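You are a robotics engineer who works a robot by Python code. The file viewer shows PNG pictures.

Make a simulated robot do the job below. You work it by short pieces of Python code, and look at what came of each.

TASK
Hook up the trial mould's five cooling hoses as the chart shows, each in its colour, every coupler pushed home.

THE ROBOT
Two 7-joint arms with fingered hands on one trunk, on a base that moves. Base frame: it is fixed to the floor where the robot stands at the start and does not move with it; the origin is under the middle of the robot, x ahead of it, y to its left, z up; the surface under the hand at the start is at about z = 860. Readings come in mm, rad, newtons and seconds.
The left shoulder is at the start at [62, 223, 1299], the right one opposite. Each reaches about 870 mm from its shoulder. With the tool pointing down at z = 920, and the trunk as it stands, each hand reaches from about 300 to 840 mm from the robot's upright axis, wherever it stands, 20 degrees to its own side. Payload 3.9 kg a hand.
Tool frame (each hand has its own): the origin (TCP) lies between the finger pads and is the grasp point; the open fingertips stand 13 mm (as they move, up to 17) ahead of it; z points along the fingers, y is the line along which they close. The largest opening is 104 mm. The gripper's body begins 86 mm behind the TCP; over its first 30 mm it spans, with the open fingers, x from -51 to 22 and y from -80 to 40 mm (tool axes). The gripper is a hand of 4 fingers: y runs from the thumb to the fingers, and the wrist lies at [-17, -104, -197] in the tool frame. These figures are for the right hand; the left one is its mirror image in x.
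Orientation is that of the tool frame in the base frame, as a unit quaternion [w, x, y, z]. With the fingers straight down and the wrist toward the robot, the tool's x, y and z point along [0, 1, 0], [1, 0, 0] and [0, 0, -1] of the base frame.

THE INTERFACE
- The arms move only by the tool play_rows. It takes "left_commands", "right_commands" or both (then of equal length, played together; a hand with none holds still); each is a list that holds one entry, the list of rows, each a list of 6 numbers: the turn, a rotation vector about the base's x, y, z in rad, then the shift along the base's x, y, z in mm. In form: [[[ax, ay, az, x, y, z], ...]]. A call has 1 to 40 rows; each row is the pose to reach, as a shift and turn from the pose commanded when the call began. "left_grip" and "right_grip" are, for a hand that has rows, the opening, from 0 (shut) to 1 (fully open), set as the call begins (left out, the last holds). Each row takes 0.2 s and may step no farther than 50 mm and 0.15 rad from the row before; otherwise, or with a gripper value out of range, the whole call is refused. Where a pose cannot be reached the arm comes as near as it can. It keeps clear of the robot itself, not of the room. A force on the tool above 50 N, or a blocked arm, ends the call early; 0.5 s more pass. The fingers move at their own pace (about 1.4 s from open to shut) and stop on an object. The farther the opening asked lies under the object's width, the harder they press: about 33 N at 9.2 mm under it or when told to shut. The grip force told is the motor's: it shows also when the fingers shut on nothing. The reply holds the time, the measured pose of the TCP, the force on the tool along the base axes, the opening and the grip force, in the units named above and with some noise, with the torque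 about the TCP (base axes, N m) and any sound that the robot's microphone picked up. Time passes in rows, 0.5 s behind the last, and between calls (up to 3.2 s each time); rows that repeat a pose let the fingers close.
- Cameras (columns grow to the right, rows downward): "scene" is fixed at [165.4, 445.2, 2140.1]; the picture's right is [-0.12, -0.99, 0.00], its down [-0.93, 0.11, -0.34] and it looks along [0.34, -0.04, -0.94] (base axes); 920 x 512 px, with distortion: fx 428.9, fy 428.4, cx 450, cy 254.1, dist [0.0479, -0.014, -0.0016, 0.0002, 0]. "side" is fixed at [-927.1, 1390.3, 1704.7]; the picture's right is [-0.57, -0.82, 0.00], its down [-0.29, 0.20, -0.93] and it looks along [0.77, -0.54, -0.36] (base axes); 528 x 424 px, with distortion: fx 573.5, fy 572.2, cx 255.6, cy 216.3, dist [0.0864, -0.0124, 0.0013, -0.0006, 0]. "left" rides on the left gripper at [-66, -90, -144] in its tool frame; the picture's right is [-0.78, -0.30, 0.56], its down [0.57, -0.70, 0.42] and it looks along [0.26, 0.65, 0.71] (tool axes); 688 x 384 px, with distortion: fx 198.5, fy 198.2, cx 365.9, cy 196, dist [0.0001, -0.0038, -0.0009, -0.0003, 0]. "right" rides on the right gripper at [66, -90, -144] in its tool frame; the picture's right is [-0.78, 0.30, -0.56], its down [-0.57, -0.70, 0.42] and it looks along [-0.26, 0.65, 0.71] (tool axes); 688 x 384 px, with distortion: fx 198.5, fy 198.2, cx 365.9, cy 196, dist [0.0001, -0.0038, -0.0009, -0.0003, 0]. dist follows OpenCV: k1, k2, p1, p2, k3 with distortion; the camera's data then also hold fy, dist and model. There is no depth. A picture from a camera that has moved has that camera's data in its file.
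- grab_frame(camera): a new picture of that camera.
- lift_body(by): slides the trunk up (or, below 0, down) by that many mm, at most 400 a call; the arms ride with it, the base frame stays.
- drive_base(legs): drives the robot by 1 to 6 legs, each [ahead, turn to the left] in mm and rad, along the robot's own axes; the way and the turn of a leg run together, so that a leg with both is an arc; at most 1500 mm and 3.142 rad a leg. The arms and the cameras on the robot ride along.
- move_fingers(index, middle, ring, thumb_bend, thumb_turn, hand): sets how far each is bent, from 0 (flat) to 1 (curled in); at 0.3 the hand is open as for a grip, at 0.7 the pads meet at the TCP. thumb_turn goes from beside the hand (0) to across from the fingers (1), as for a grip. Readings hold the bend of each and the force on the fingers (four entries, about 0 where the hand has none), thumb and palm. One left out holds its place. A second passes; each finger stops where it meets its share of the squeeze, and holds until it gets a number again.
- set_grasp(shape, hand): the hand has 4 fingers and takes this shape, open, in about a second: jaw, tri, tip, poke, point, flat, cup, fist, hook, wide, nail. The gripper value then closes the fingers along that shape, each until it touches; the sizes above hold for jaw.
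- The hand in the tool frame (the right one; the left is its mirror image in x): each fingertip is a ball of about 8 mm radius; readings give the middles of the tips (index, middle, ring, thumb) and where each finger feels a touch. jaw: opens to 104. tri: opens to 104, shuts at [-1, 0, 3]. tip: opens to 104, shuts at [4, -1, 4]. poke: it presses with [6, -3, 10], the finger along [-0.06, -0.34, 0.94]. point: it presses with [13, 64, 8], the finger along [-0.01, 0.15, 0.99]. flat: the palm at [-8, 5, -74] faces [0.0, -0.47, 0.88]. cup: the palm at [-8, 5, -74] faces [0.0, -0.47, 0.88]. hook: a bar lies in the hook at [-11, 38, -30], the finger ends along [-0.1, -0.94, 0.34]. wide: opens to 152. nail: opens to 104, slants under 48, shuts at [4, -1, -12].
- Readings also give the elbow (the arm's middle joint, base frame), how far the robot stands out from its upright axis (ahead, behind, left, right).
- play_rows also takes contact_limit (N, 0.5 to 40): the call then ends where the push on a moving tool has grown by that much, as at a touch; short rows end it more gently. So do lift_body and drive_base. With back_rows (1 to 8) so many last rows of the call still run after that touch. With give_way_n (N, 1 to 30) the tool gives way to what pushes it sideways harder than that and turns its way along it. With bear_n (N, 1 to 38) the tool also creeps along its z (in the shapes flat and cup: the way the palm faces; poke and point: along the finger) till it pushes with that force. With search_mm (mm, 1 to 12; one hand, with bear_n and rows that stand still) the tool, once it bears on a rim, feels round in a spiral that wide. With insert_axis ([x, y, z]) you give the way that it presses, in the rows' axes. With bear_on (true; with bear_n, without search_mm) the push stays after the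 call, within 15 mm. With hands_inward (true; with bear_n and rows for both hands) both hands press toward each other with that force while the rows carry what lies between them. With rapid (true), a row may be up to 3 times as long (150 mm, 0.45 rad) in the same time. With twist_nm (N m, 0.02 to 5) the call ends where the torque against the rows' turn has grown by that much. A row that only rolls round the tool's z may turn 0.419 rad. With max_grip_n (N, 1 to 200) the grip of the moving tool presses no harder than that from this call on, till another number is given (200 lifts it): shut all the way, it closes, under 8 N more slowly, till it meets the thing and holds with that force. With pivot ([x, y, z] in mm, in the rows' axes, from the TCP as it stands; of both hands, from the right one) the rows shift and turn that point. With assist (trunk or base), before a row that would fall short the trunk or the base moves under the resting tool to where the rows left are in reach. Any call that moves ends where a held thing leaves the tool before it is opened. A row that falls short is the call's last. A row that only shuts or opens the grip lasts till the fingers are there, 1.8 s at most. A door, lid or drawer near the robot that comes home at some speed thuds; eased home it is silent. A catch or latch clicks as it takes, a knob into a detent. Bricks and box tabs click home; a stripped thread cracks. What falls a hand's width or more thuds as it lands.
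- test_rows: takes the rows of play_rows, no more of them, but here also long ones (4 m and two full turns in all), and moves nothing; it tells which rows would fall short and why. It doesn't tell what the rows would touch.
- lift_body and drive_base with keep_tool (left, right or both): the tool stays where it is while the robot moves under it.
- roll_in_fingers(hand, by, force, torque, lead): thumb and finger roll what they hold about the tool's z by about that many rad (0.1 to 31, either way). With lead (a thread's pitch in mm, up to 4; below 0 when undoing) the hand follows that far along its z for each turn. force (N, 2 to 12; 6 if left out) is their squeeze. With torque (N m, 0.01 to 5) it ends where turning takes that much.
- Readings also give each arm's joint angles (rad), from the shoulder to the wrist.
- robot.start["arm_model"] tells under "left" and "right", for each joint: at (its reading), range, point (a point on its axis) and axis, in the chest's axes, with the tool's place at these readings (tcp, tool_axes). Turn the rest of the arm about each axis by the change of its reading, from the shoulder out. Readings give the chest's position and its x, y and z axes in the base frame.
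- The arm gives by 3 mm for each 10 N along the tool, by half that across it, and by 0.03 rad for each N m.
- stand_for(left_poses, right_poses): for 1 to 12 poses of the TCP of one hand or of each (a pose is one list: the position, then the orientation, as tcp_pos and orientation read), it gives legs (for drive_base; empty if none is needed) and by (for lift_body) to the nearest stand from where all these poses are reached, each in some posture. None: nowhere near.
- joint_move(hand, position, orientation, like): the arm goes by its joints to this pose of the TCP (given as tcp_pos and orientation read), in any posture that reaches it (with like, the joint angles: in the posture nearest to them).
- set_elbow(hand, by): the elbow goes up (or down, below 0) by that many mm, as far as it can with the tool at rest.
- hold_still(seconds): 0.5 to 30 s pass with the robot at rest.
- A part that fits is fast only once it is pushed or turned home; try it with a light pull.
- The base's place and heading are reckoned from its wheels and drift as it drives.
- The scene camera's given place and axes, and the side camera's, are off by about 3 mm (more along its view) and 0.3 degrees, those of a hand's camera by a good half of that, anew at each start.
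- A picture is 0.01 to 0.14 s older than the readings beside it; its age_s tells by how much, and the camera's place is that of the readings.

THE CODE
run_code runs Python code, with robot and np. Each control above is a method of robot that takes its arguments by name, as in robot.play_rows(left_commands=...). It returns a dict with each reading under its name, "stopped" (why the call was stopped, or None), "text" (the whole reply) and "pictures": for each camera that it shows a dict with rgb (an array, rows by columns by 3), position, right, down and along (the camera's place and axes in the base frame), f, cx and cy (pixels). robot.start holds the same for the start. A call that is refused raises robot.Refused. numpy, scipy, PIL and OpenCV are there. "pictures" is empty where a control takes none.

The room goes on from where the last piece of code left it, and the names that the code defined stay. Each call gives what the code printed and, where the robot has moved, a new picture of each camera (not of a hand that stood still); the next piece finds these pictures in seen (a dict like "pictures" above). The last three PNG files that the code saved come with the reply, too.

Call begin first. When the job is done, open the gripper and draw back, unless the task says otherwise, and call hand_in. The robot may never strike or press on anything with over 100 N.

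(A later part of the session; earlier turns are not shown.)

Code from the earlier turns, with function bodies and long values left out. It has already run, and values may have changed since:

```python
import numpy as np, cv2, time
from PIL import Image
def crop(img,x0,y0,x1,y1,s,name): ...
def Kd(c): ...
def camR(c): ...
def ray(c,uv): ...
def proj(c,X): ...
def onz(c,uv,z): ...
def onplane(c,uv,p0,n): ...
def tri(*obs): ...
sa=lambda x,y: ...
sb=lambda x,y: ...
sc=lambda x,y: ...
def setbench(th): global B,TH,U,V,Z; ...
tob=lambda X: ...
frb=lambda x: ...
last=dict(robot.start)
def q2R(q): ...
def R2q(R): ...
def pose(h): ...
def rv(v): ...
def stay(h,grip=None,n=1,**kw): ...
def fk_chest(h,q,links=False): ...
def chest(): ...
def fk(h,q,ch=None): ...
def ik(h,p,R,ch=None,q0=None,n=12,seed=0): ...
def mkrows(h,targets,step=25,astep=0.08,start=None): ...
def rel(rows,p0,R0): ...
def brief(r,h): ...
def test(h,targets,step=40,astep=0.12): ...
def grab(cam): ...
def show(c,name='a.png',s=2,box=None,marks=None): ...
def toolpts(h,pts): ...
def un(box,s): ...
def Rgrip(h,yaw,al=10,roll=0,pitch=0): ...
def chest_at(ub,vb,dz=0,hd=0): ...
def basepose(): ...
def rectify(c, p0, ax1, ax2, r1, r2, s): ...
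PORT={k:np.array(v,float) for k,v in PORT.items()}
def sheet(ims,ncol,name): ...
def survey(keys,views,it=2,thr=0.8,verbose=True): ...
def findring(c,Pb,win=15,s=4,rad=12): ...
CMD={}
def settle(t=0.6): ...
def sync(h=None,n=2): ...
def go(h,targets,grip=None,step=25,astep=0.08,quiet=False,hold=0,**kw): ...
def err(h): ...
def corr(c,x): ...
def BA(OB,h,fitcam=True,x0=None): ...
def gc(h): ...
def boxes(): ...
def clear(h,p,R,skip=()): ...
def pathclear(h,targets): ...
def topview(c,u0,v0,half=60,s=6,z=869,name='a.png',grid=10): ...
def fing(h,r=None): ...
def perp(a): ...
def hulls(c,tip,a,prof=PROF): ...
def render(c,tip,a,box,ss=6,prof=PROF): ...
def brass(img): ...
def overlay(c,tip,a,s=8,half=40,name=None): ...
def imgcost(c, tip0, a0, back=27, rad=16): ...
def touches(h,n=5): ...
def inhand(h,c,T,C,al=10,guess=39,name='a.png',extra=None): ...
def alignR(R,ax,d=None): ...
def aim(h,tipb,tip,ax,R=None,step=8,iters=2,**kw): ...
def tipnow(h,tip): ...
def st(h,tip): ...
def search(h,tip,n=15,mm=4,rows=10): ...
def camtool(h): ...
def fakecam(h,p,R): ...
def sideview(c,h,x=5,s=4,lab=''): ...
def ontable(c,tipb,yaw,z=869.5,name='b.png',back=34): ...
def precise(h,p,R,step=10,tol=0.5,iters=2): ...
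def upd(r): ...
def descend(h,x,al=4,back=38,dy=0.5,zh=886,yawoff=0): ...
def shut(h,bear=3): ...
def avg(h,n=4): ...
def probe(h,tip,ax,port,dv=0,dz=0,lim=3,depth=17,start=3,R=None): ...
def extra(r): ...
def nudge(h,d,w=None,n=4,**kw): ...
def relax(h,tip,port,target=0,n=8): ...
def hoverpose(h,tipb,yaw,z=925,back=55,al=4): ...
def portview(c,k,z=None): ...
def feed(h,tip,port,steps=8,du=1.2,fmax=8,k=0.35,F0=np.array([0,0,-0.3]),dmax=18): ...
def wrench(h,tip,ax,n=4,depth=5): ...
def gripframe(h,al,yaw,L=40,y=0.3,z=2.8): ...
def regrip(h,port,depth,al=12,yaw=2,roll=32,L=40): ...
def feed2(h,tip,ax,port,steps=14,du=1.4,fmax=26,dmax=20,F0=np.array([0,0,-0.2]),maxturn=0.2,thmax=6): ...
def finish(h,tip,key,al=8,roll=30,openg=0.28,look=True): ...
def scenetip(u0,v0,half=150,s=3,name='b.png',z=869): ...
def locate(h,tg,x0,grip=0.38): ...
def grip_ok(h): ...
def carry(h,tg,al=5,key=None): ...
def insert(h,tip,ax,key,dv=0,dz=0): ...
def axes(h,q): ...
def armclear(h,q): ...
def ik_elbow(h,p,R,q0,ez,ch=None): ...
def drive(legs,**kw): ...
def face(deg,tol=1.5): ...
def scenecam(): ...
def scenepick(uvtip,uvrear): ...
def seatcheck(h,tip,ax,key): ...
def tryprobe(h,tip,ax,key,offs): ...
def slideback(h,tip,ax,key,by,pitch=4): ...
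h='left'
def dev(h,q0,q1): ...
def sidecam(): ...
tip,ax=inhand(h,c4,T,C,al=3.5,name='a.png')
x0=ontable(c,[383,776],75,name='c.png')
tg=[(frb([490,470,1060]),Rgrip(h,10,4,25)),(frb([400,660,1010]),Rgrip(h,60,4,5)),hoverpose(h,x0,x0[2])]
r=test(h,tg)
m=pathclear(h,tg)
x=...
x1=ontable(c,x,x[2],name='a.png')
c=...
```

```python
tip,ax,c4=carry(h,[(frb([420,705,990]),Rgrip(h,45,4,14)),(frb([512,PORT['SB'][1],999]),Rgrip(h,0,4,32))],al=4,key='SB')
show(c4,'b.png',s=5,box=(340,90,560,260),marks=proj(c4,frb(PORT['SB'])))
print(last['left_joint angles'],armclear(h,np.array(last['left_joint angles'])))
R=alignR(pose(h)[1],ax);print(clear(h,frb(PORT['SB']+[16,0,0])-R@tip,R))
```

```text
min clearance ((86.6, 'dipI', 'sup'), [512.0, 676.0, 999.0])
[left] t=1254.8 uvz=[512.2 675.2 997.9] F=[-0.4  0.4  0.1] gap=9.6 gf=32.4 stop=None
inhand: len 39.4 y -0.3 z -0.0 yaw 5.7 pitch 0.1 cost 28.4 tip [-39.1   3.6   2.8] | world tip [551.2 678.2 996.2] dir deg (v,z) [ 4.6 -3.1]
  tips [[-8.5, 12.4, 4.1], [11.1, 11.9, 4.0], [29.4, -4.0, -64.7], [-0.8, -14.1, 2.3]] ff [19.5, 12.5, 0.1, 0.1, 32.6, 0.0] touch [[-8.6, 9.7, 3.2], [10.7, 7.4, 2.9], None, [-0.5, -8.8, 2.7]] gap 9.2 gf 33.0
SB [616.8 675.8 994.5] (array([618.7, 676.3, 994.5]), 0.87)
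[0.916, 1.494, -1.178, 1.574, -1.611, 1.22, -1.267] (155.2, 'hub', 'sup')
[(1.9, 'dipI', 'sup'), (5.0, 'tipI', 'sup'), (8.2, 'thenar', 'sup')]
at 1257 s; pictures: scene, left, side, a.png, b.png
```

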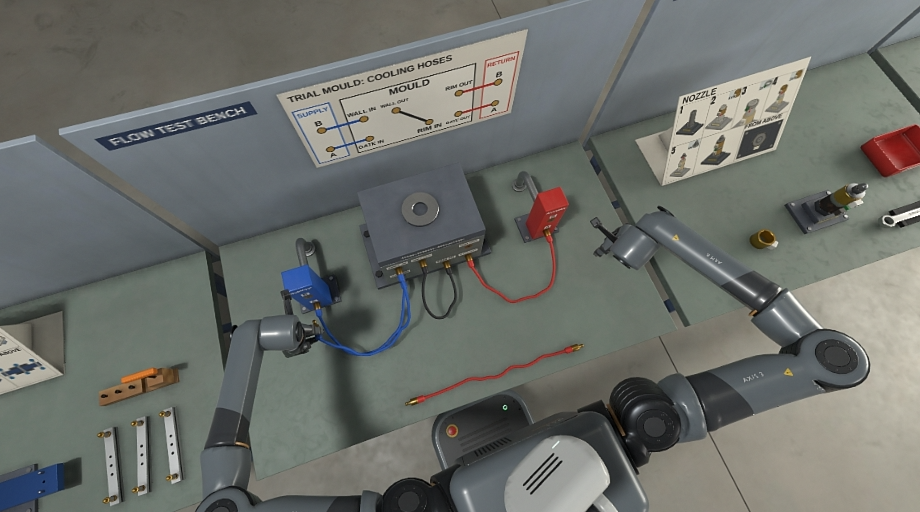

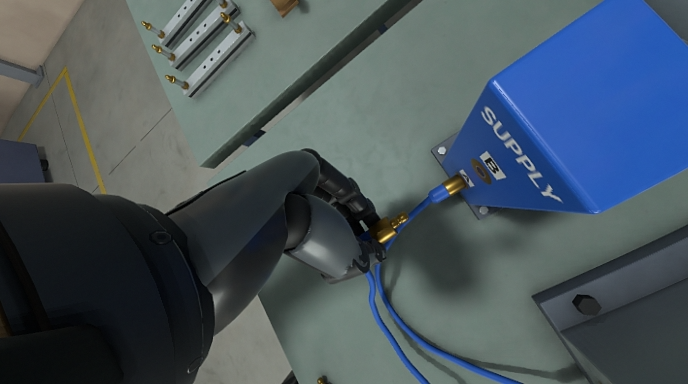

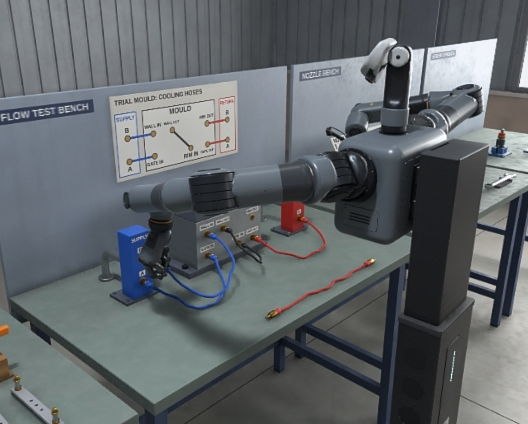

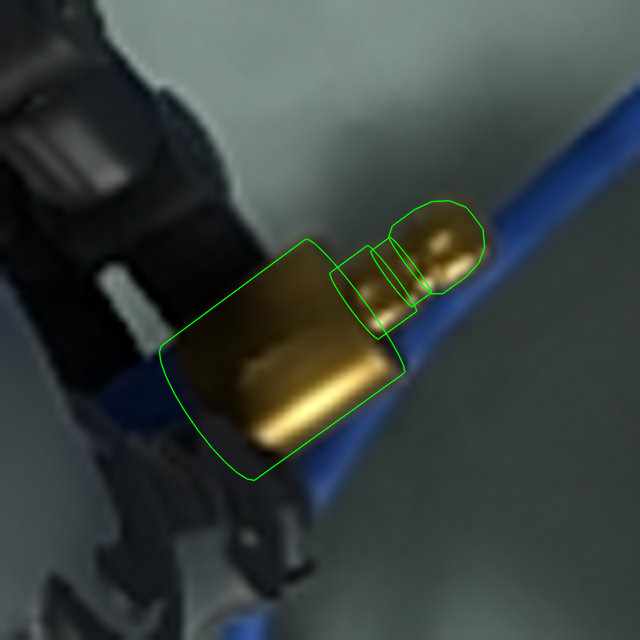

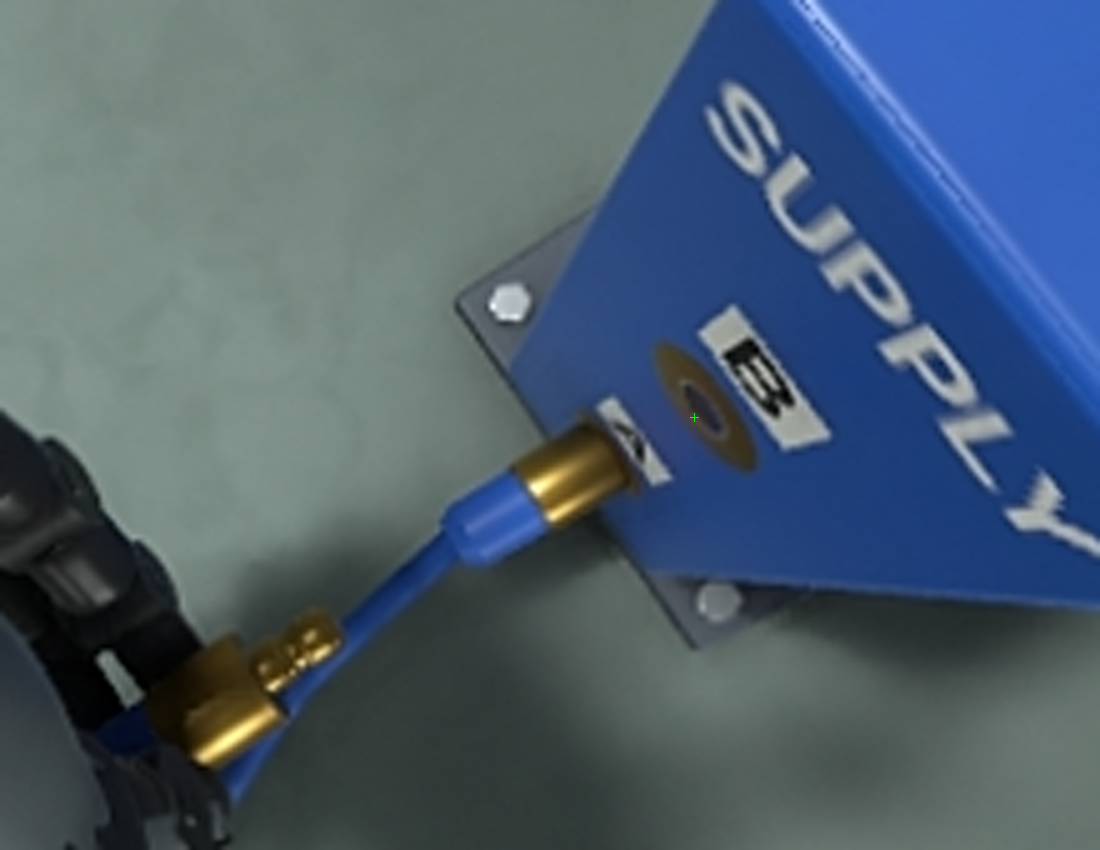

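```python
PORT['SB']=np.array([618.4,676.3,994.5]);PORT['SA']=np.array([618.4,676.3,919.5])
aim(h,PORT['SB']+[-14,0,-0.5],tip,ax,iters=0,contact_limit=6)
ok=tryprobe(h,tip,ax,'SB',[(0,-0.5),(0,1.5),(0,-2.5)]);print(ok);fing(h)
```

```text
tip at [605.9 677.1 993.9] dir [0.  0.2] F [ 0.2  0.2 -1. ]
probe from [-1.7 -0.4 -0.2] -> depth/off [ 0.4  0.3 -0.5] F [-1.3  0.5 -0.3] gf 33.0 stopped []
probe from [-4.1  0.4  0.5] -> depth/off [5.1 1.2 1.2] F [-1.3  0.6  0.9] gf 32.8 stopped []
True
  tips [[-8.5, 12.4, 4.1], [11.1, 11.9, 4.0], [29.4, -4.0, -64.7], [0.2, -15.4, 3.2]] ff [19.3, 12.2, 0.0, 0.0, 32.6, 0.0] touch [[-8.2, 8.8, 4.4], [11.0, 7.1, 3.4], None, [-0.8, -8.7, 3.3]] gap 8.7 gf 32.8
at 1276 s; pictures: scene, left, side
```

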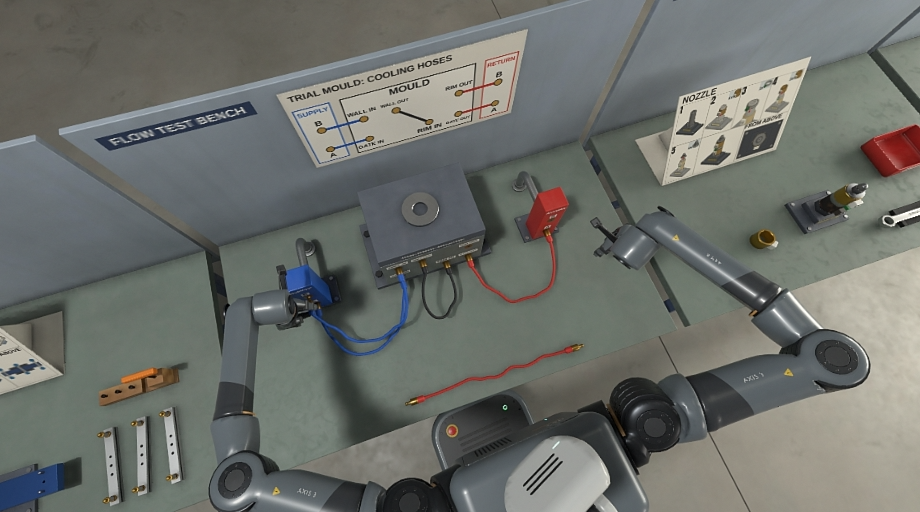

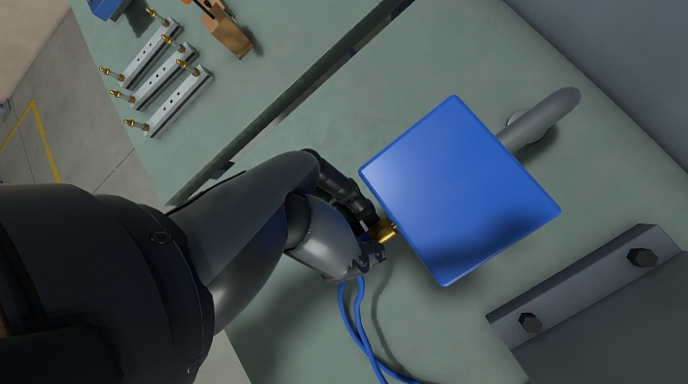

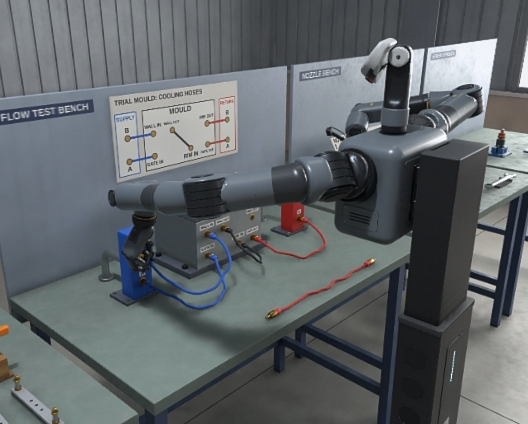

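```python
ok=feed2(h,tip,ax,PORT['SB'],steps=24,thmax=4.5);print(ok);fing(h)
```

```text
0 off [4.9 1.  0.9] F [-2.5  0.6  1.5] Myz [-1.  2.] turn [-0.2  0.8] gf 32.8 tz [3.9, 2.9, None, 3.5] thx 0.2 []
1 off [6.1 0.8 0.9] F [-4.2  0.7  1.4] Myz [18.  6.] turn [-0.2  0.8] gf 32.8 tz [3.9, 3.1, None, 2.9] thx 0.2 []
2 off [6.6 2.1 0.5] F [-5.2  0.5  0.2] Myz [-17.   8.] turn [-0.2  0.8] gf 32.8 tz [3.9, 3.0, None, 2.7] thx 0.2 []
3 off [7.1 0.7 0.6] F [-7.5  0.5 -0. ] Myz [12. -3.] turn [-0.2  0.8] gf 33.4 tz [4.7, 2.4, None, 3.2] thx 1.1 []
4 off [10.4  2.7  1.9] F [-4.6  0.6 -0.1] Myz [ 0. -1.] turn [-0.2  0.8] gf 32.8 tz [4.2, 2.2, None, 3.3] thx 0.0 []
5 off [10.2  2.6  2.3] F [-7.  -0.1  0.4] Myz [ -7. -11.] turn [-0.2  0.8] gf 33.3 tz [4.0, 2.8, None, 2.4] thx 0.0 []
6 off [10.5  2.6  2.3] F [-9.2 -0.3  0.4] Myz [-2. -8.] turn [-0.2  0.8] gf 33.4 tz [4.2, 2.7, None, 2.4] thx 0.0 []
7 off [11.6  0.7  3.1] F [-10.6  -0.1   0.5] Myz [-35.   2.] turn [-0.2  0.8] gf 32.5 tz [3.7, 3.4, None, 2.6] thx 0.0 []
8 off [11.9  1.   3. ] F [-12.2   0.1   0.4] Myz [ -4. -43.] turn [-0.5  0.8] gf 33.3 tz [3.0, 3.4, None, 2.6] thx 0.6 []
9 off [12.3  2.5  2.1] F [-14.1  -0.3   0.4] Myz [-11. -14.] turn [-0.5 -0.2] gf 32.5 tz [4.4, 3.0, None, 3.5] thx 0.6 []
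10 off [12.8  2.2  1.2] F [-15.4   0.1   1.4] Myz [ 26. -27.] turn [-0.5 -0.2] gf 32.7 tz [3.6, 2.6, None, 3.6] thx 0.1 []
11 off [13.   2.6  1.5] F [-17.2   0.2   0.9] Myz [  8. -10.] turn [-0.4 -0.6] gf 32.9 tz [4.2, 2.8, None, 3.1] thx 0.1 []
12 off [15.4  2.2  2.2] F [-15.1   0.2   1.1] Myz [ 24. -79.] turn [-0.4 -0.6] gf 33.1 tz [4.2, 2.4, None, 3.6] thx 2.9 []
13 off [18.8  2.7  2.4] F [-12.5  -0.2   0.1] Myz [ 7. 13.] turn [-0.2 -2.3] gf 33.2 tz [4.3, 3.6, None, 3.1] thx 2.0 ['heard: snap']
True
  tips [[-7.8, 12.5, 4.2], [11.2, 10.9, 2.2], [29.4, -4.0, -64.7], [2.0, -14.5, 3.5]] ff [17.4, 13.5, 0.0, 0.1, 34.1, 0.0] touch [[-7.7, 7.6, 4.3], [10.9, 6.4, 3.6], None, [1.1, -10.5, 3.1]] gap 8.1 gf 33.2
at 1299 s; pictures: scene, left, side
```

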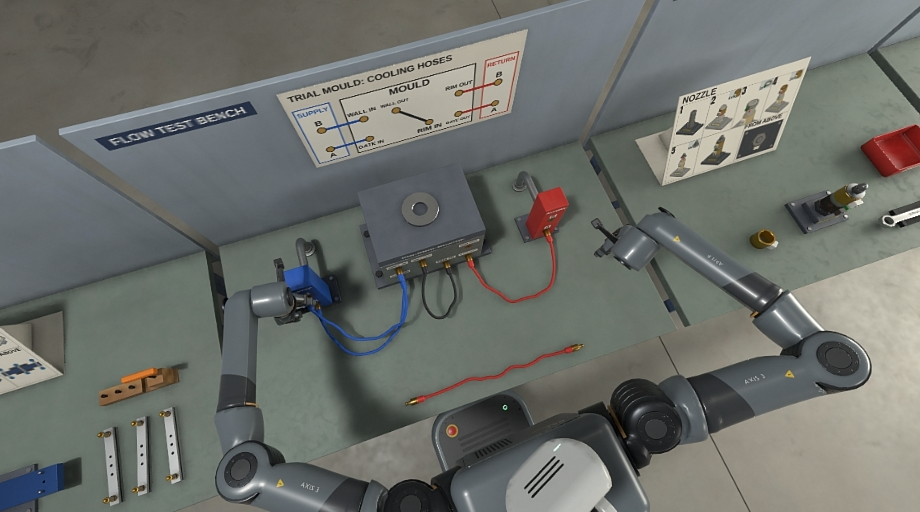

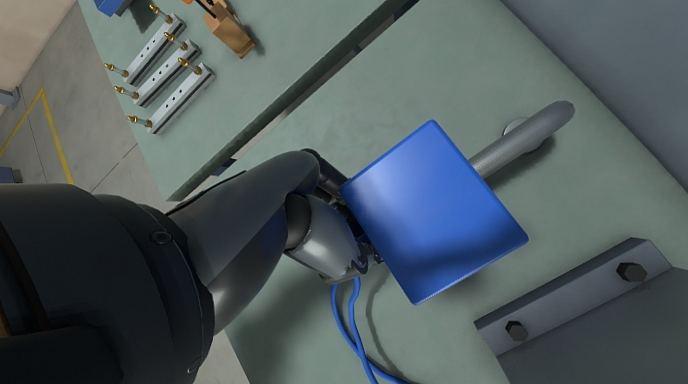

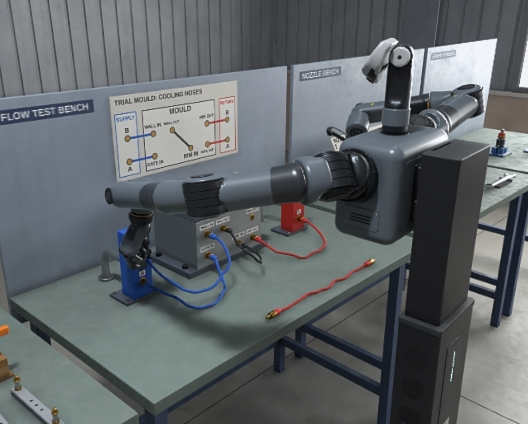

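```python
c=finish(h,tip,'SB');print(last['left_joint angles'],tob(last['left_elbow']))
cs=scenecam();topview(cs,420,200,half=400,s=1.4,z=869,name='b.png',grid=100)
```

```text
seated [18.9  2.8  2.4] [-13.   -0.8  -0.3]
  target 4 off [15.6  1.5  2.2] F [ 4.9 -0.5 -0.2]
  target 0 off [16.   1.7  2.2] F [ 1.1  0.2 -1.9]
[0.984, 1.442, -1.143, 1.491, -1.663, 1.272, -1.243] [ 190.4  788.3 1330. ]
at 1313 s; pictures: scene, left, side, a.png, b.png
```

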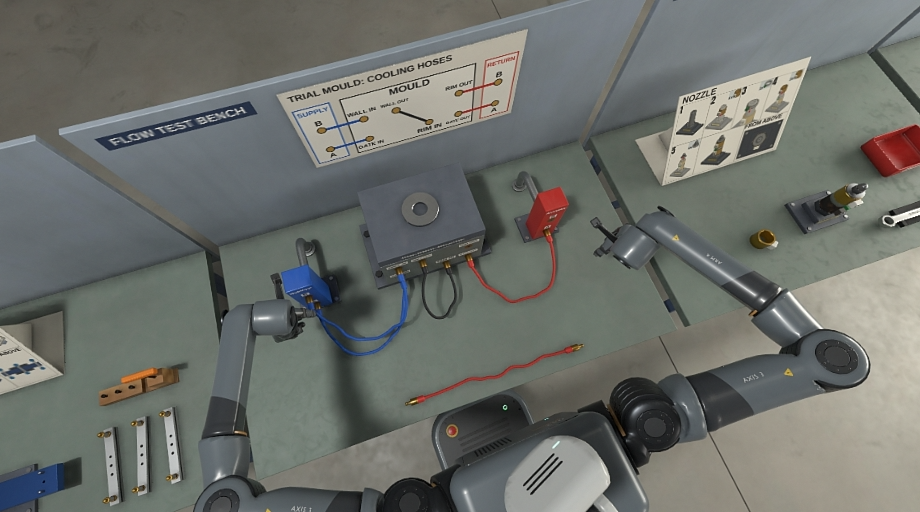

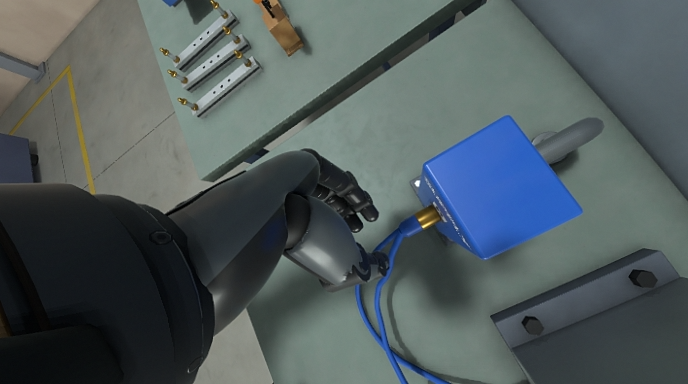

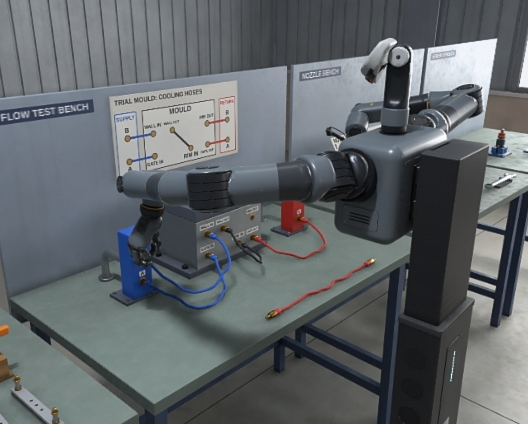

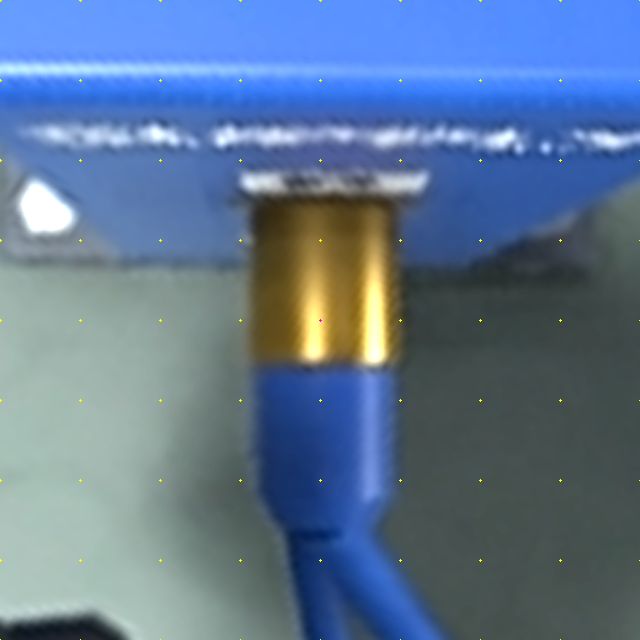

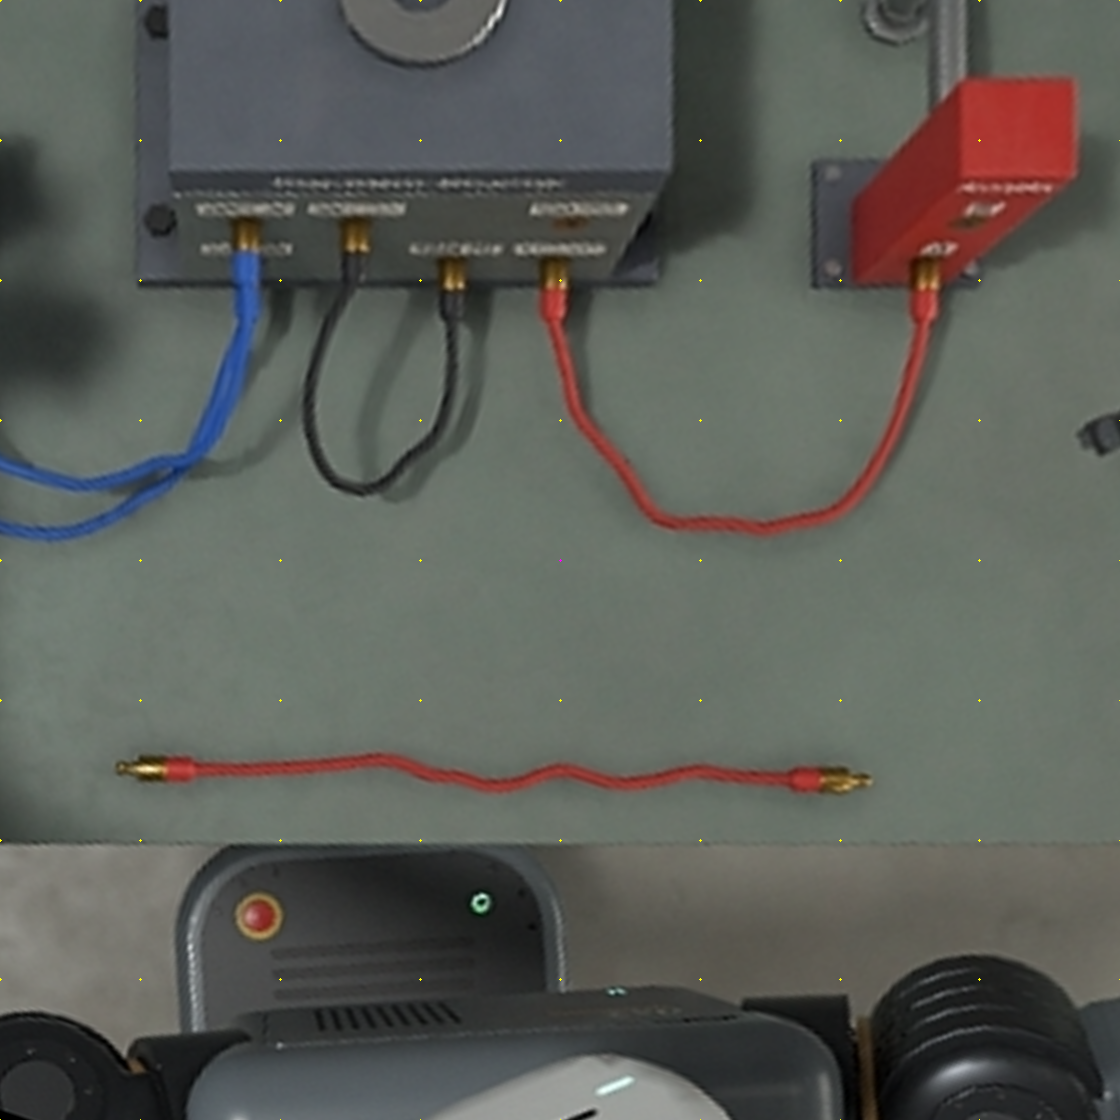

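```python
for hh,k in (('left','RO'),('right','RB')):
    for u in (512,593):
        p=frb([u,PORT[k][1],999]);R=Rgrip(hh,-5 if hh=='left' else 5,4,32)
        print(hh,k,u,[(round(float(m),2),q.round(2).tolist(),tob(e).round().tolist(),armclear(hh,q)) for m,q,e in ik(hh,p,R,q0=np.array(last[hh+'_joint angles']),n=4)[:2]])
sync()
xl0=scenepick((405,404),(423,399));xr0=scenepick((583,345),(565,350))
tgl=[(frb([470,650,1070]),Rgrip('left',10,4,25)),(frb([330,520,1010]),Rgrip('left',70,4,5)),hoverpose('left',xl0,xl0[2])]
r=test('left',tgl+[(frb([330,400,980]),Rgrip('left',60,4,10)),(frb([512,210,999]),Rgrip('left',0,4,32)),(frb([595,210,999]),Rgrip('left',-5,4,32))])
tgr=[(frb([330,-30,1010]),Rgrip('right',-70,4,5)),hoverpose('right',xr0,xr0[2])]
r=test('right',tgr+[(frb([330,-10,980]),Rgrip('right',-60,4,10)),(frb([512,-44,999]),Rgrip('right',0,4,32)),(frb([595,-44,999]),Rgrip('right',5,4,32))])
print(last['right_joint angles'],tob(last['right_elbow']))
```

```text
left RO 512 [(0.74, [1.6, 0.4, -1.66, 1.29, -1.49, 1.26, -0.47], [372.0, 529.0, 1339.0], (117.1, 'hub', 'mould')), (0.1, [2.12, 0.21, -2.13, 1.65, 2.14, -0.79, 2.9], [334.0, 440.0, 1458.0], (149.4, 'hub', 'mould'))]
left RO 593 [(0.66, [1.56, 0.26, -1.62, 0.88, -1.47, 1.31, -0.75], [370.0, 494.0, 1315.0], (101.3, 'hub', 'mould')), (0.26, [1.31, 0.26, -1.29, 1.29, 1.24, -1.54, 2.74], [361.0, 514.0, 1252.0], (104.9, 'hub', 'mould'))]
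right RB 512 [(0.81, [0.96, 1.63, -1.31, 1.7, -1.56, 1.14, -1.25], [196.0, -190.0, 1355.0], (151.1, 'hub', 'ret')), (0.7, [0.49, 1.52, -0.7, 1.68, -1.71, 1.31, -1.27], [180.0, -197.0, 1305.0], (151.4, 'hub', 'ret'))]
right RB 593 [(0.85, [1.19, 1.4, -1.51, 1.36, -1.48, 1.16, -1.37], [260.0, -160.0, 1343.0], (114.4, 'hub', 'ret')), (0.76, [0.98, 1.41, -1.23, 1.75, 1.43, -1.25, 2.16], [244.0, -170.0, 1320.0], (114.4, 'hub', 'ret'))]
on table: tip [271.6 517.4] yaw 89.0 cost 1.0
on table: tip [262.4 -22.3] yaw -90.3 cost 1.7
every row is in reach
left fingertips at the last pose, as now bent (base frame): [[560.0, 324.0, 985.0], [540.0, 323.0, 984.0], [517.0, 325.0, 1047.0], [554.0, 286.0, 1010.0]]
every row is in reach
right fingertips at the last pose, as now bent (base frame): [[608.0, 41.0, 982.0], [589.0, 37.0, 981.0], [567.0, 28.0, 1046.0], [589.0, 80.0, 1010.0]]
[1.901, 2.073, -2.066, 2.11, -1.925, 1.248, -1.347] [  87.1 -197.2 1400. ]
at 1314 s; pictures: scene, side, c.png
```

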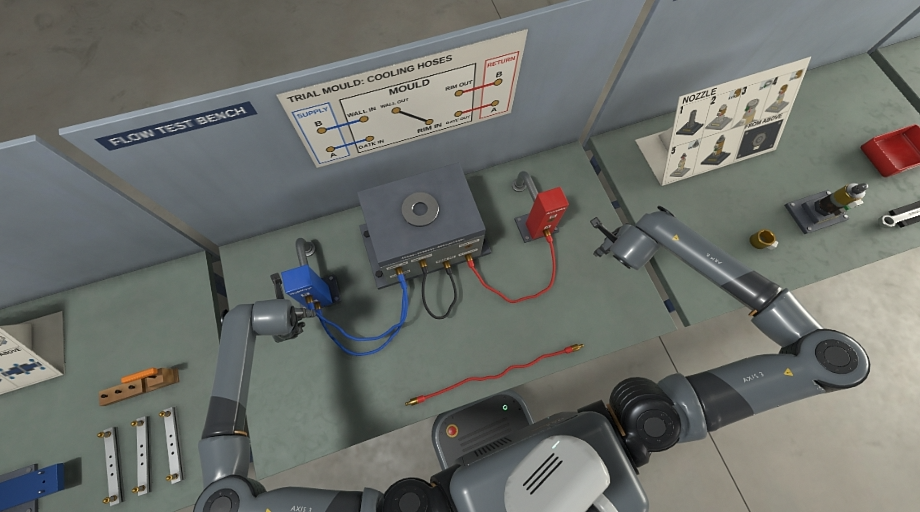

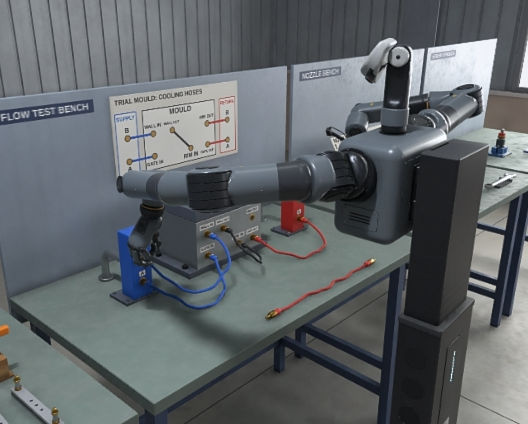

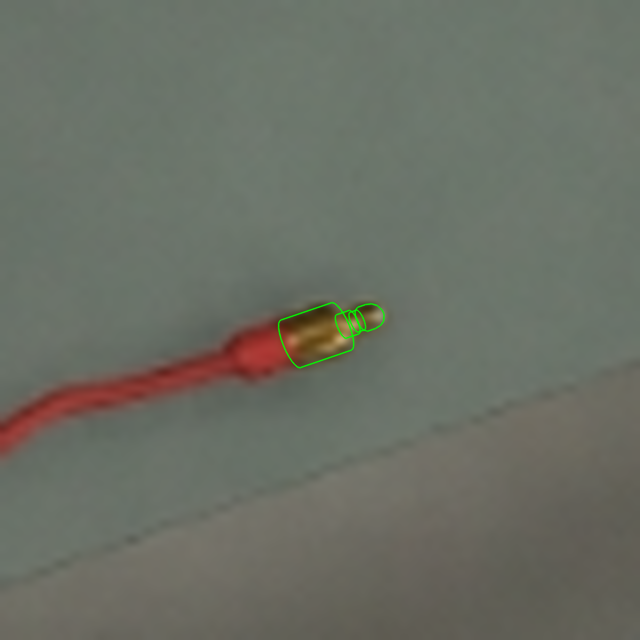

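```python
if pathclear('left',tgl)>15 and pathclear('right',tgr)>15:
    xl=locate('left',tgl,xl0,grip=0.34);Image.open('b.png').save('a.png')
    xr=locate('right',tgr,xr0,grip=0.34)
```

```text
min clearance ((56.9, 'tipI', 'sup'), [545.0, 682.0, 1033.0])
min clearance ((144.5, 'tipI', 'ret'), [454.0, -101.0, 1097.0])
[left] t=1318.5 uvz=[271.1 461.4 926.2] F=[0.1 0.2 0.2] gap=35.4 gf=0.1 stop=None
on table: tip [270.7 519.8] yaw 88.2 cost 5.0
[0.822, 0.991, -1.33, 1.906, -1.536, 1.621, 1.018] [ 246.9  736.2 1218.4]
[right] t=1324.9 uvz=[263.8  31.8 923.1] F=[ 0.3  0.7 -1.5] gap=35.3 gf=0.0 stop=None
on table: tip [255.4 -21.5] yaw -93.0 cost 7.3
[1.379, 1.407, -2.135, 2.033, -1.286, 1.199, 0.714] [ 259.  -158.9 1356.9]
at 1326 s; pictures: scene, right, left, side, a.png, b.png
```

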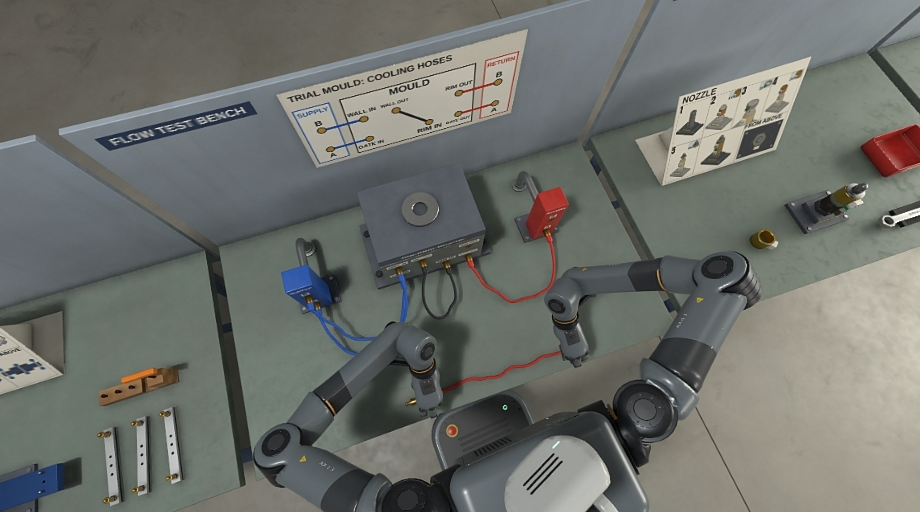

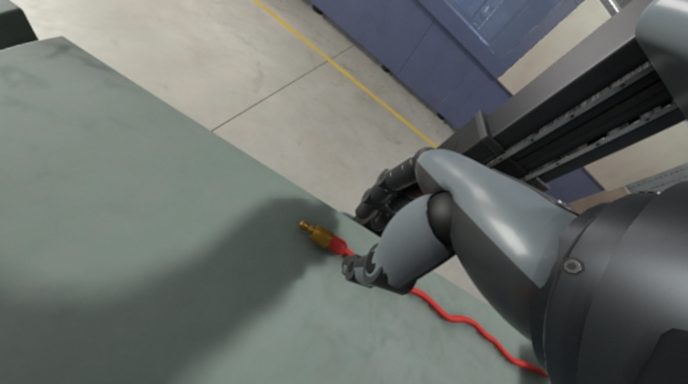

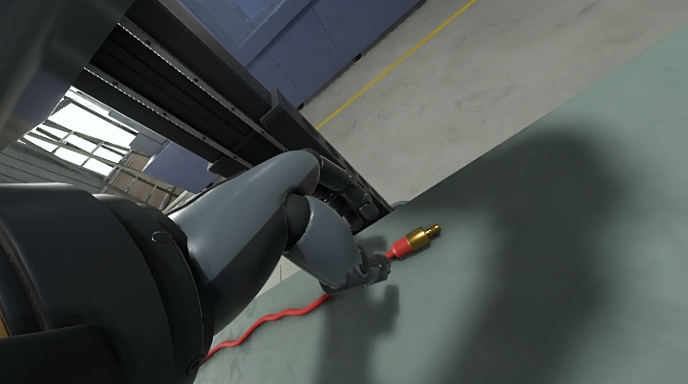

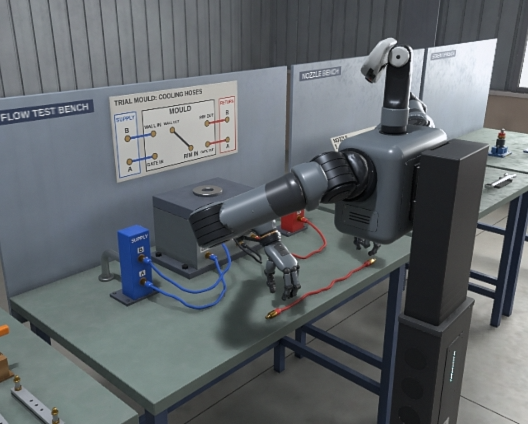

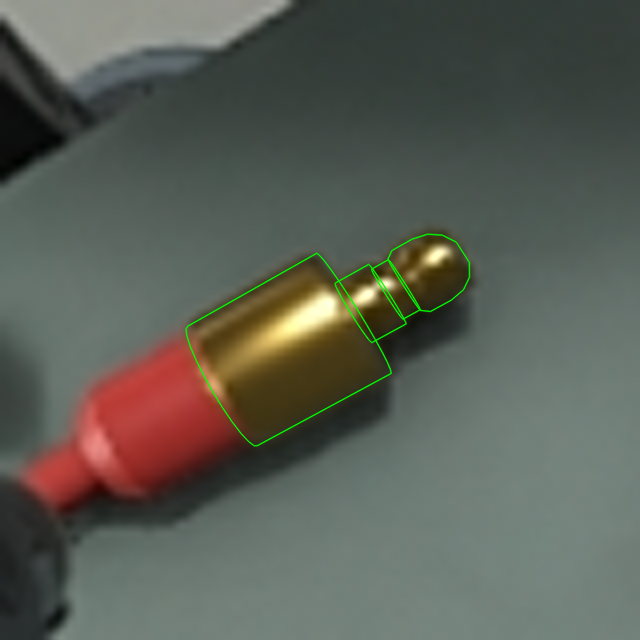

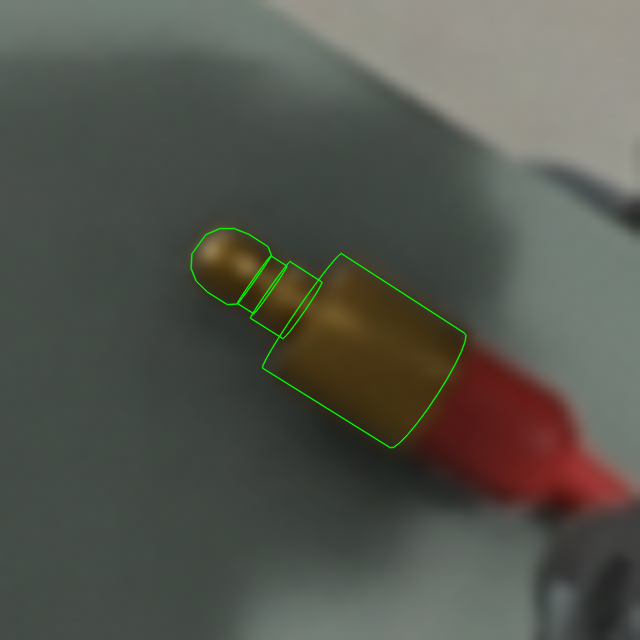

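```python
descend('right',xr,al=4,back=39.5)
c=avg('right',2);x1=ontable(c,xr,xr[2],name='a.png')
if np.hypot(*(x1-xr)[:2])<3.5:
    shut('right',bear=3.5)
    c=avg('right',2);show(c,'a.png',s=7,box=(290,175,400,285))
    c=avg('left',3);xl=ontable(c,xl,xl[2],name='b.png')
    descend('left',xl,al=4,back=39.5)
    c=avg('left',2);x1=ontable(c,xl,xl[2],name='b.png')
    if np.hypot(*(x1-xl)[:2])<3.5:
        shut('left',bear=3.5)
        c=avg('left',2);show(c,'b.png',s=7,box=(330,175,440,285))
settle();fing('left');fing('right')
```

```text
[(203.8, 'wrist', 'ret'), (225.8, 'wrist', 'mould'), (242.4, 'cam2', 'ret')]
[right] t=1333.3 uvz=[258.1  18.1 873.2] F=[ 0.2 -0.2  1.5] gap=35.3 gf=0.0 stop=None
  tips [[9.2, 24.8, 3.3], [-11.3, 24.9, 3.3], [-30.0, -7.3, -54.4], [0.3, -25.9, 3.5]] ff [0.0, 1.1, 0.0, 0.0, 0.1, 0.1] touch [None, [-16.0, 23.6, 11.6], None, None] gap 35.3 gf 0.0
on table: tip [253.6 -21.5] yaw -93.1 cost 16.1
[right] t=1336.1 uvz=[257.1  16.2 873.2] F=[-1.1 -0.3  3.6] gap=20.1 gf=0.0 stop=None
  tips [[8.4, 18.7, 3.6], [-11.8, 17.5, 3.6], [-30.0, -7.3, -54.4], [0.2, -20.2, 3.3]] ff [0.0, 3.8, 0.0, 0.0, 0.0, 0.0] touch [None, [-15.9, 15.0, 12.8], None, None] gap 20.1 gf 0.0
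[right] t=1338.3 uvz=[258.1  15.9 872.4] F=[-0.5 -0.   1.9] gap=11.4 gf=23.5 stop=None
  tips [[7.6, 13.7, 4.7], [-11.3, 13.3, 3.7], [-29.7, -5.0, -63.9], [-0.8, -13.9, 2.8]] ff [12.2, 11.7, 0.0, 0.0, 22.0, 0.0] touch [[8.6, 8.7, 3.9], [-12.3, 8.5, 3.8], None, [0.9, -8.8, 3.2]] gap 11.4 gf 23.5
on table: tip [272.  519.9] yaw 88.7 cost 6.3
[(186.1, 'wrist', 'mould'), (234.0, 'flange', 'mould'), (235.5, 'cam2', 'mould')]
[left] t=1346.2 uvz=[271.6 478.3 873.8] F=[ 0.4 -0.2  2.9] gap=35.6 gf=0.1 stop=None
  tips [[-8.6, 25.1, 3.7], [10.9, 24.9, 4.3], [30.4, -7.4, -54.1], [-0.9, -24.7, 2.0]] ff [0.0, 3.0, 0.0, 0.0, 0.0, 0.0] touch [None, [16.0, 23.2, 12.8], None, None] gap 35.6 gf 0.1
on table: tip [271.  519.3] yaw 88.6 cost 40.7
[left] t=1349.5 uvz=[271.2 479.7 873.5] F=[ 0.4 -0.3  3.2] gap=19.6 gf=0.1 stop=None
  tips [[-7.9, 18.5, 5.0], [10.8, 17.7, 4.1], [30.2, -7.4, -53.9], [0.0, -18.8, 3.5]] ff [0.0, 3.4, 0.0, 0.0, 0.1, 0.0] touch [None, [16.2, 15.2, 11.6], None, None] gap 19.6 gf 0.1
[left] t=1351.5 uvz=[271.3 479.6 873.1] F=[-0.2  0.2  3.1] gap=9.3 gf=33.2 stop=None
  tips [[-8.0, 13.9, 4.3], [11.5, 13.6, 3.1], [30.0, -6.2, -62.5], [1.4, -13.0, 2.7]] ff [16.4, 17.8, 0.0, 0.1, 32.2, 0.0] touch [[-7.1, 10.5, 4.2], [11.3, 8.4, 4.5], None, [0.9, -8.7, 2.9]] gap 9.3 gf 33.2
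  tips [[-8.0, 13.9, 4.3], [11.5, 13.6, 3.1], [30.0, -4.5, -63.8], [1.4, -13.0, 2.7]] ff [16.4, 17.9, 0.1, 0.0, 32.3, 0.1] touch [[-8.9, 9.7, 4.3], [11.6, 8.0, 4.3], None, [1.4, -8.4, 2.3]] gap 9.3 gf 33.1
  tips [[7.6, 13.7, 4.7], [-10.3, 13.2, 3.4], [-29.3, -3.8, -64.3], [-0.5, -15.0, 2.0]] ff [12.7, 9.9, 0.1, 0.0, 21.9, 0.0] touch [[8.7, 8.7, 3.7], [-11.3, 6.9, 3.0], None, [0.0, -9.4, 3.1]] gap 11.5 gf 23.0
at 1352 s; pictures: scene, right, left, side, a.png, b.png
```

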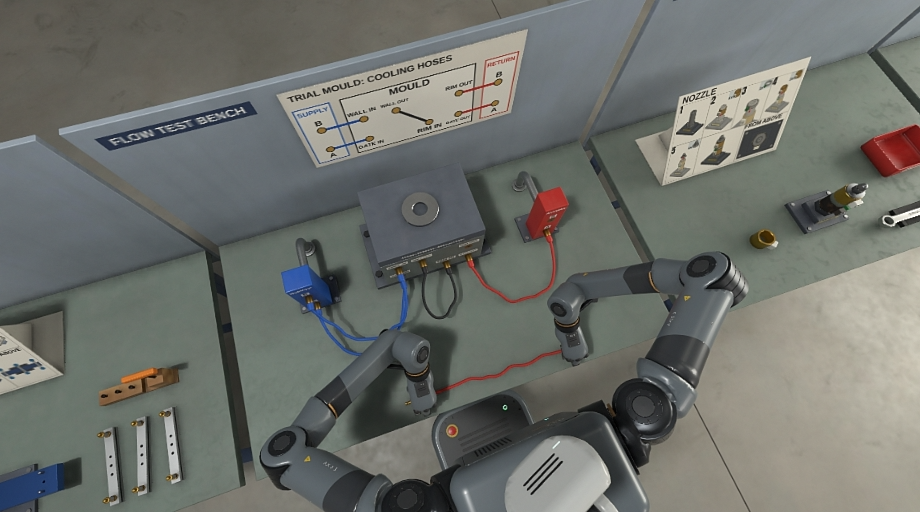

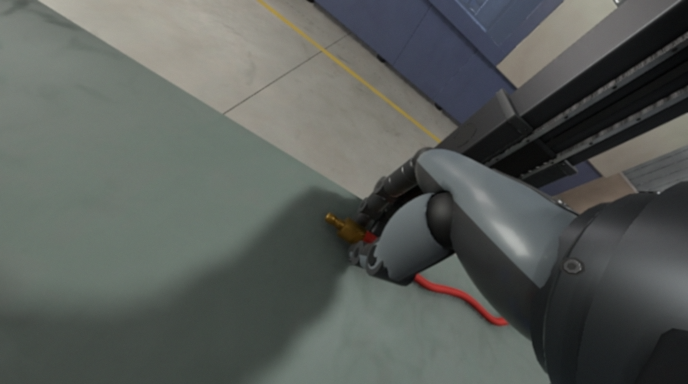

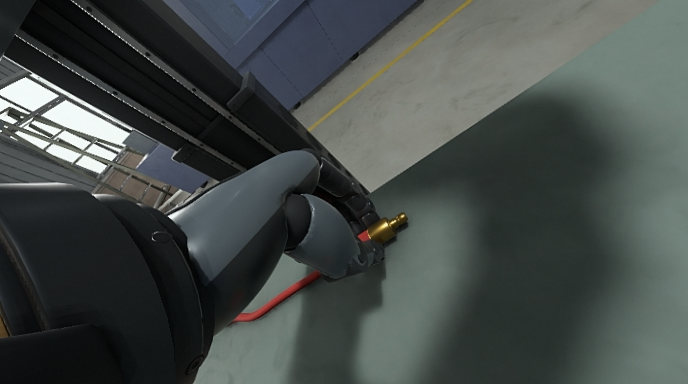

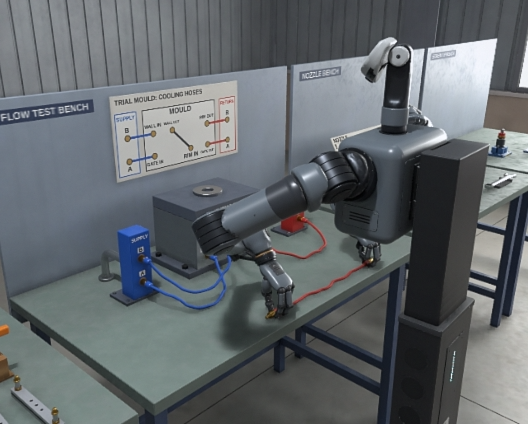

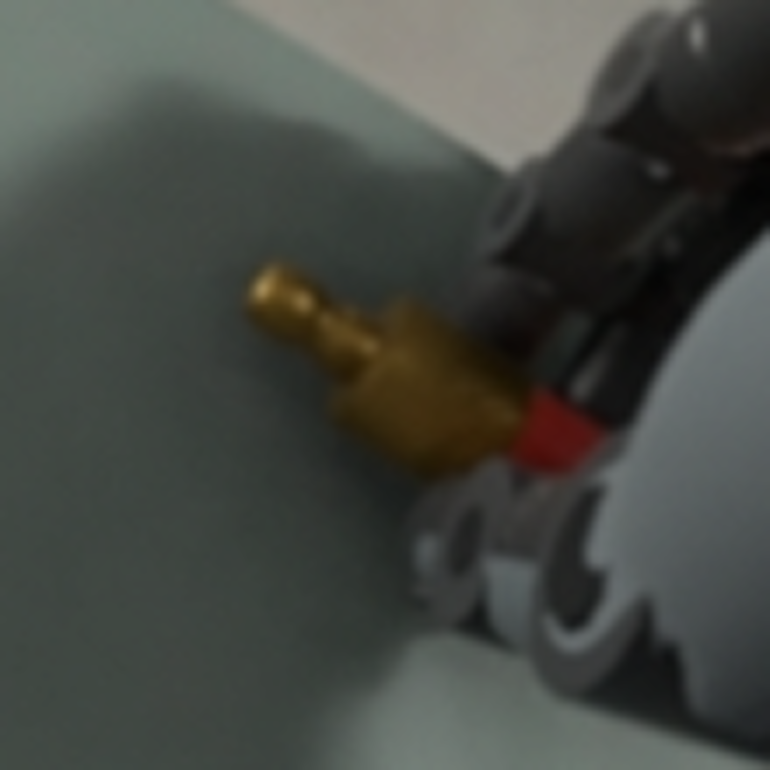

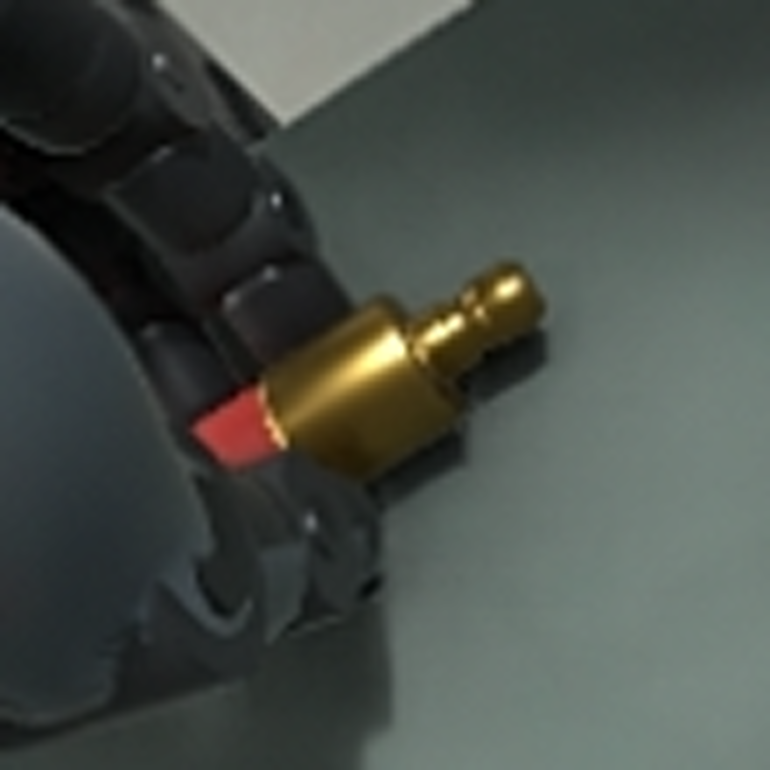

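```python
h='right'
stay(h,0.34,n=5);sync(h);p,R=CMD[h]
go(h,[(p+[0,0,14],None)],step=4,quiet=True);settle(0.6)
c=avg(h,3);xr=ontable(c,xr,xr[2],name='a.png')
descend(h,xr,al=4,back=40.5,dy=0.5)
shut(h,bear=4)
c=avg(h,2);show(c,'b.png',s=7,box=(290,175,400,285))
settle();fing('left');fing('right')
```

```text
on table: tip [255.9 -21.7] yaw -95.0 cost 8.6
[(200.4, 'wrist', 'ret'), (224.6, 'wrist', 'mould'), (242.8, 'cam2', 'ret')]
[right] t=1364.1 uvz=[258.7  17.  874.4] F=[0.3 0.2 1.1] gap=34.5 gf=0.0 stop=None
  tips [[9.1, 24.7, 4.0], [-10.3, 25.6, 3.9], [-30.6, -5.9, -53.9], [-0.2, -25.7, 2.7]] ff [0.1, 1.8, 0.0, 0.0, 0.1, 0.1] touch [None, [-16.2, 24.3, 12.9], None, None] gap 34.5 gf 0.0
[right] t=1367.0 uvz=[257.4  17.  872.7] F=[-0.1 -0.3  3.7] gap=23.1 gf=0.0 stop=None
  tips [[7.3, 19.4, 4.2], [-11.3, 16.9, 2.8], [-30.6, -5.9, -53.9], [-0.1, -21.2, 2.8]] ff [0.0, 2.8, 0.0, 0.0, 1.6, 0.0] touch [None, [-16.1, 14.5, 11.6], None, [3.8, -24.5, 13.0]] gap 23.1 gf 0.0
[right] t=1368.9 uvz=[257.8  17.2 872.2] F=[-0.1 -0.   3.1] gap=12.1 gf=33.3 stop=None
  tips [[8.2, 14.0, 4.2], [-10.8, 13.3, 3.3], [-29.6, -6.6, -62.8], [-0.5, -13.1, 2.3]] ff [16.4, 14.9, 0.1, 0.1, 31.3, 0.0] touch [[7.7, 9.8, 4.1], [-11.4, 7.9, 4.2], None, [-0.1, -8.1, 2.1]] gap 12.1 gf 33.3
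  tips [[-8.0, 13.9, 4.3], [11.3, 12.9, 3.5], [29.6, -3.3, -65.4], [-0.1, -14.2, 3.5]] ff [17.7, 14.7, 0.1, 0.0, 31.7, 0.0] touch [[-7.3, 9.9, 4.3], [11.0, 7.3, 3.6], None, [0.1, -9.6, 3.0]] gap 9.0 gf 33.1
  tips [[8.2, 14.0, 4.2], [-10.8, 13.3, 3.3], [-30.1, -5.5, -63.9], [-0.5, -13.1, 2.3]] ff [16.2, 14.9, 0.0, 0.0, 31.3, 0.0] touch [[8.2, 10.3, 4.1], [-10.8, 8.6, 3.7], None, [0.5, -7.9, 2.4]] gap 12.1 gf 33.0
at 1370 s; pictures: scene, side, a.png, b.png
```

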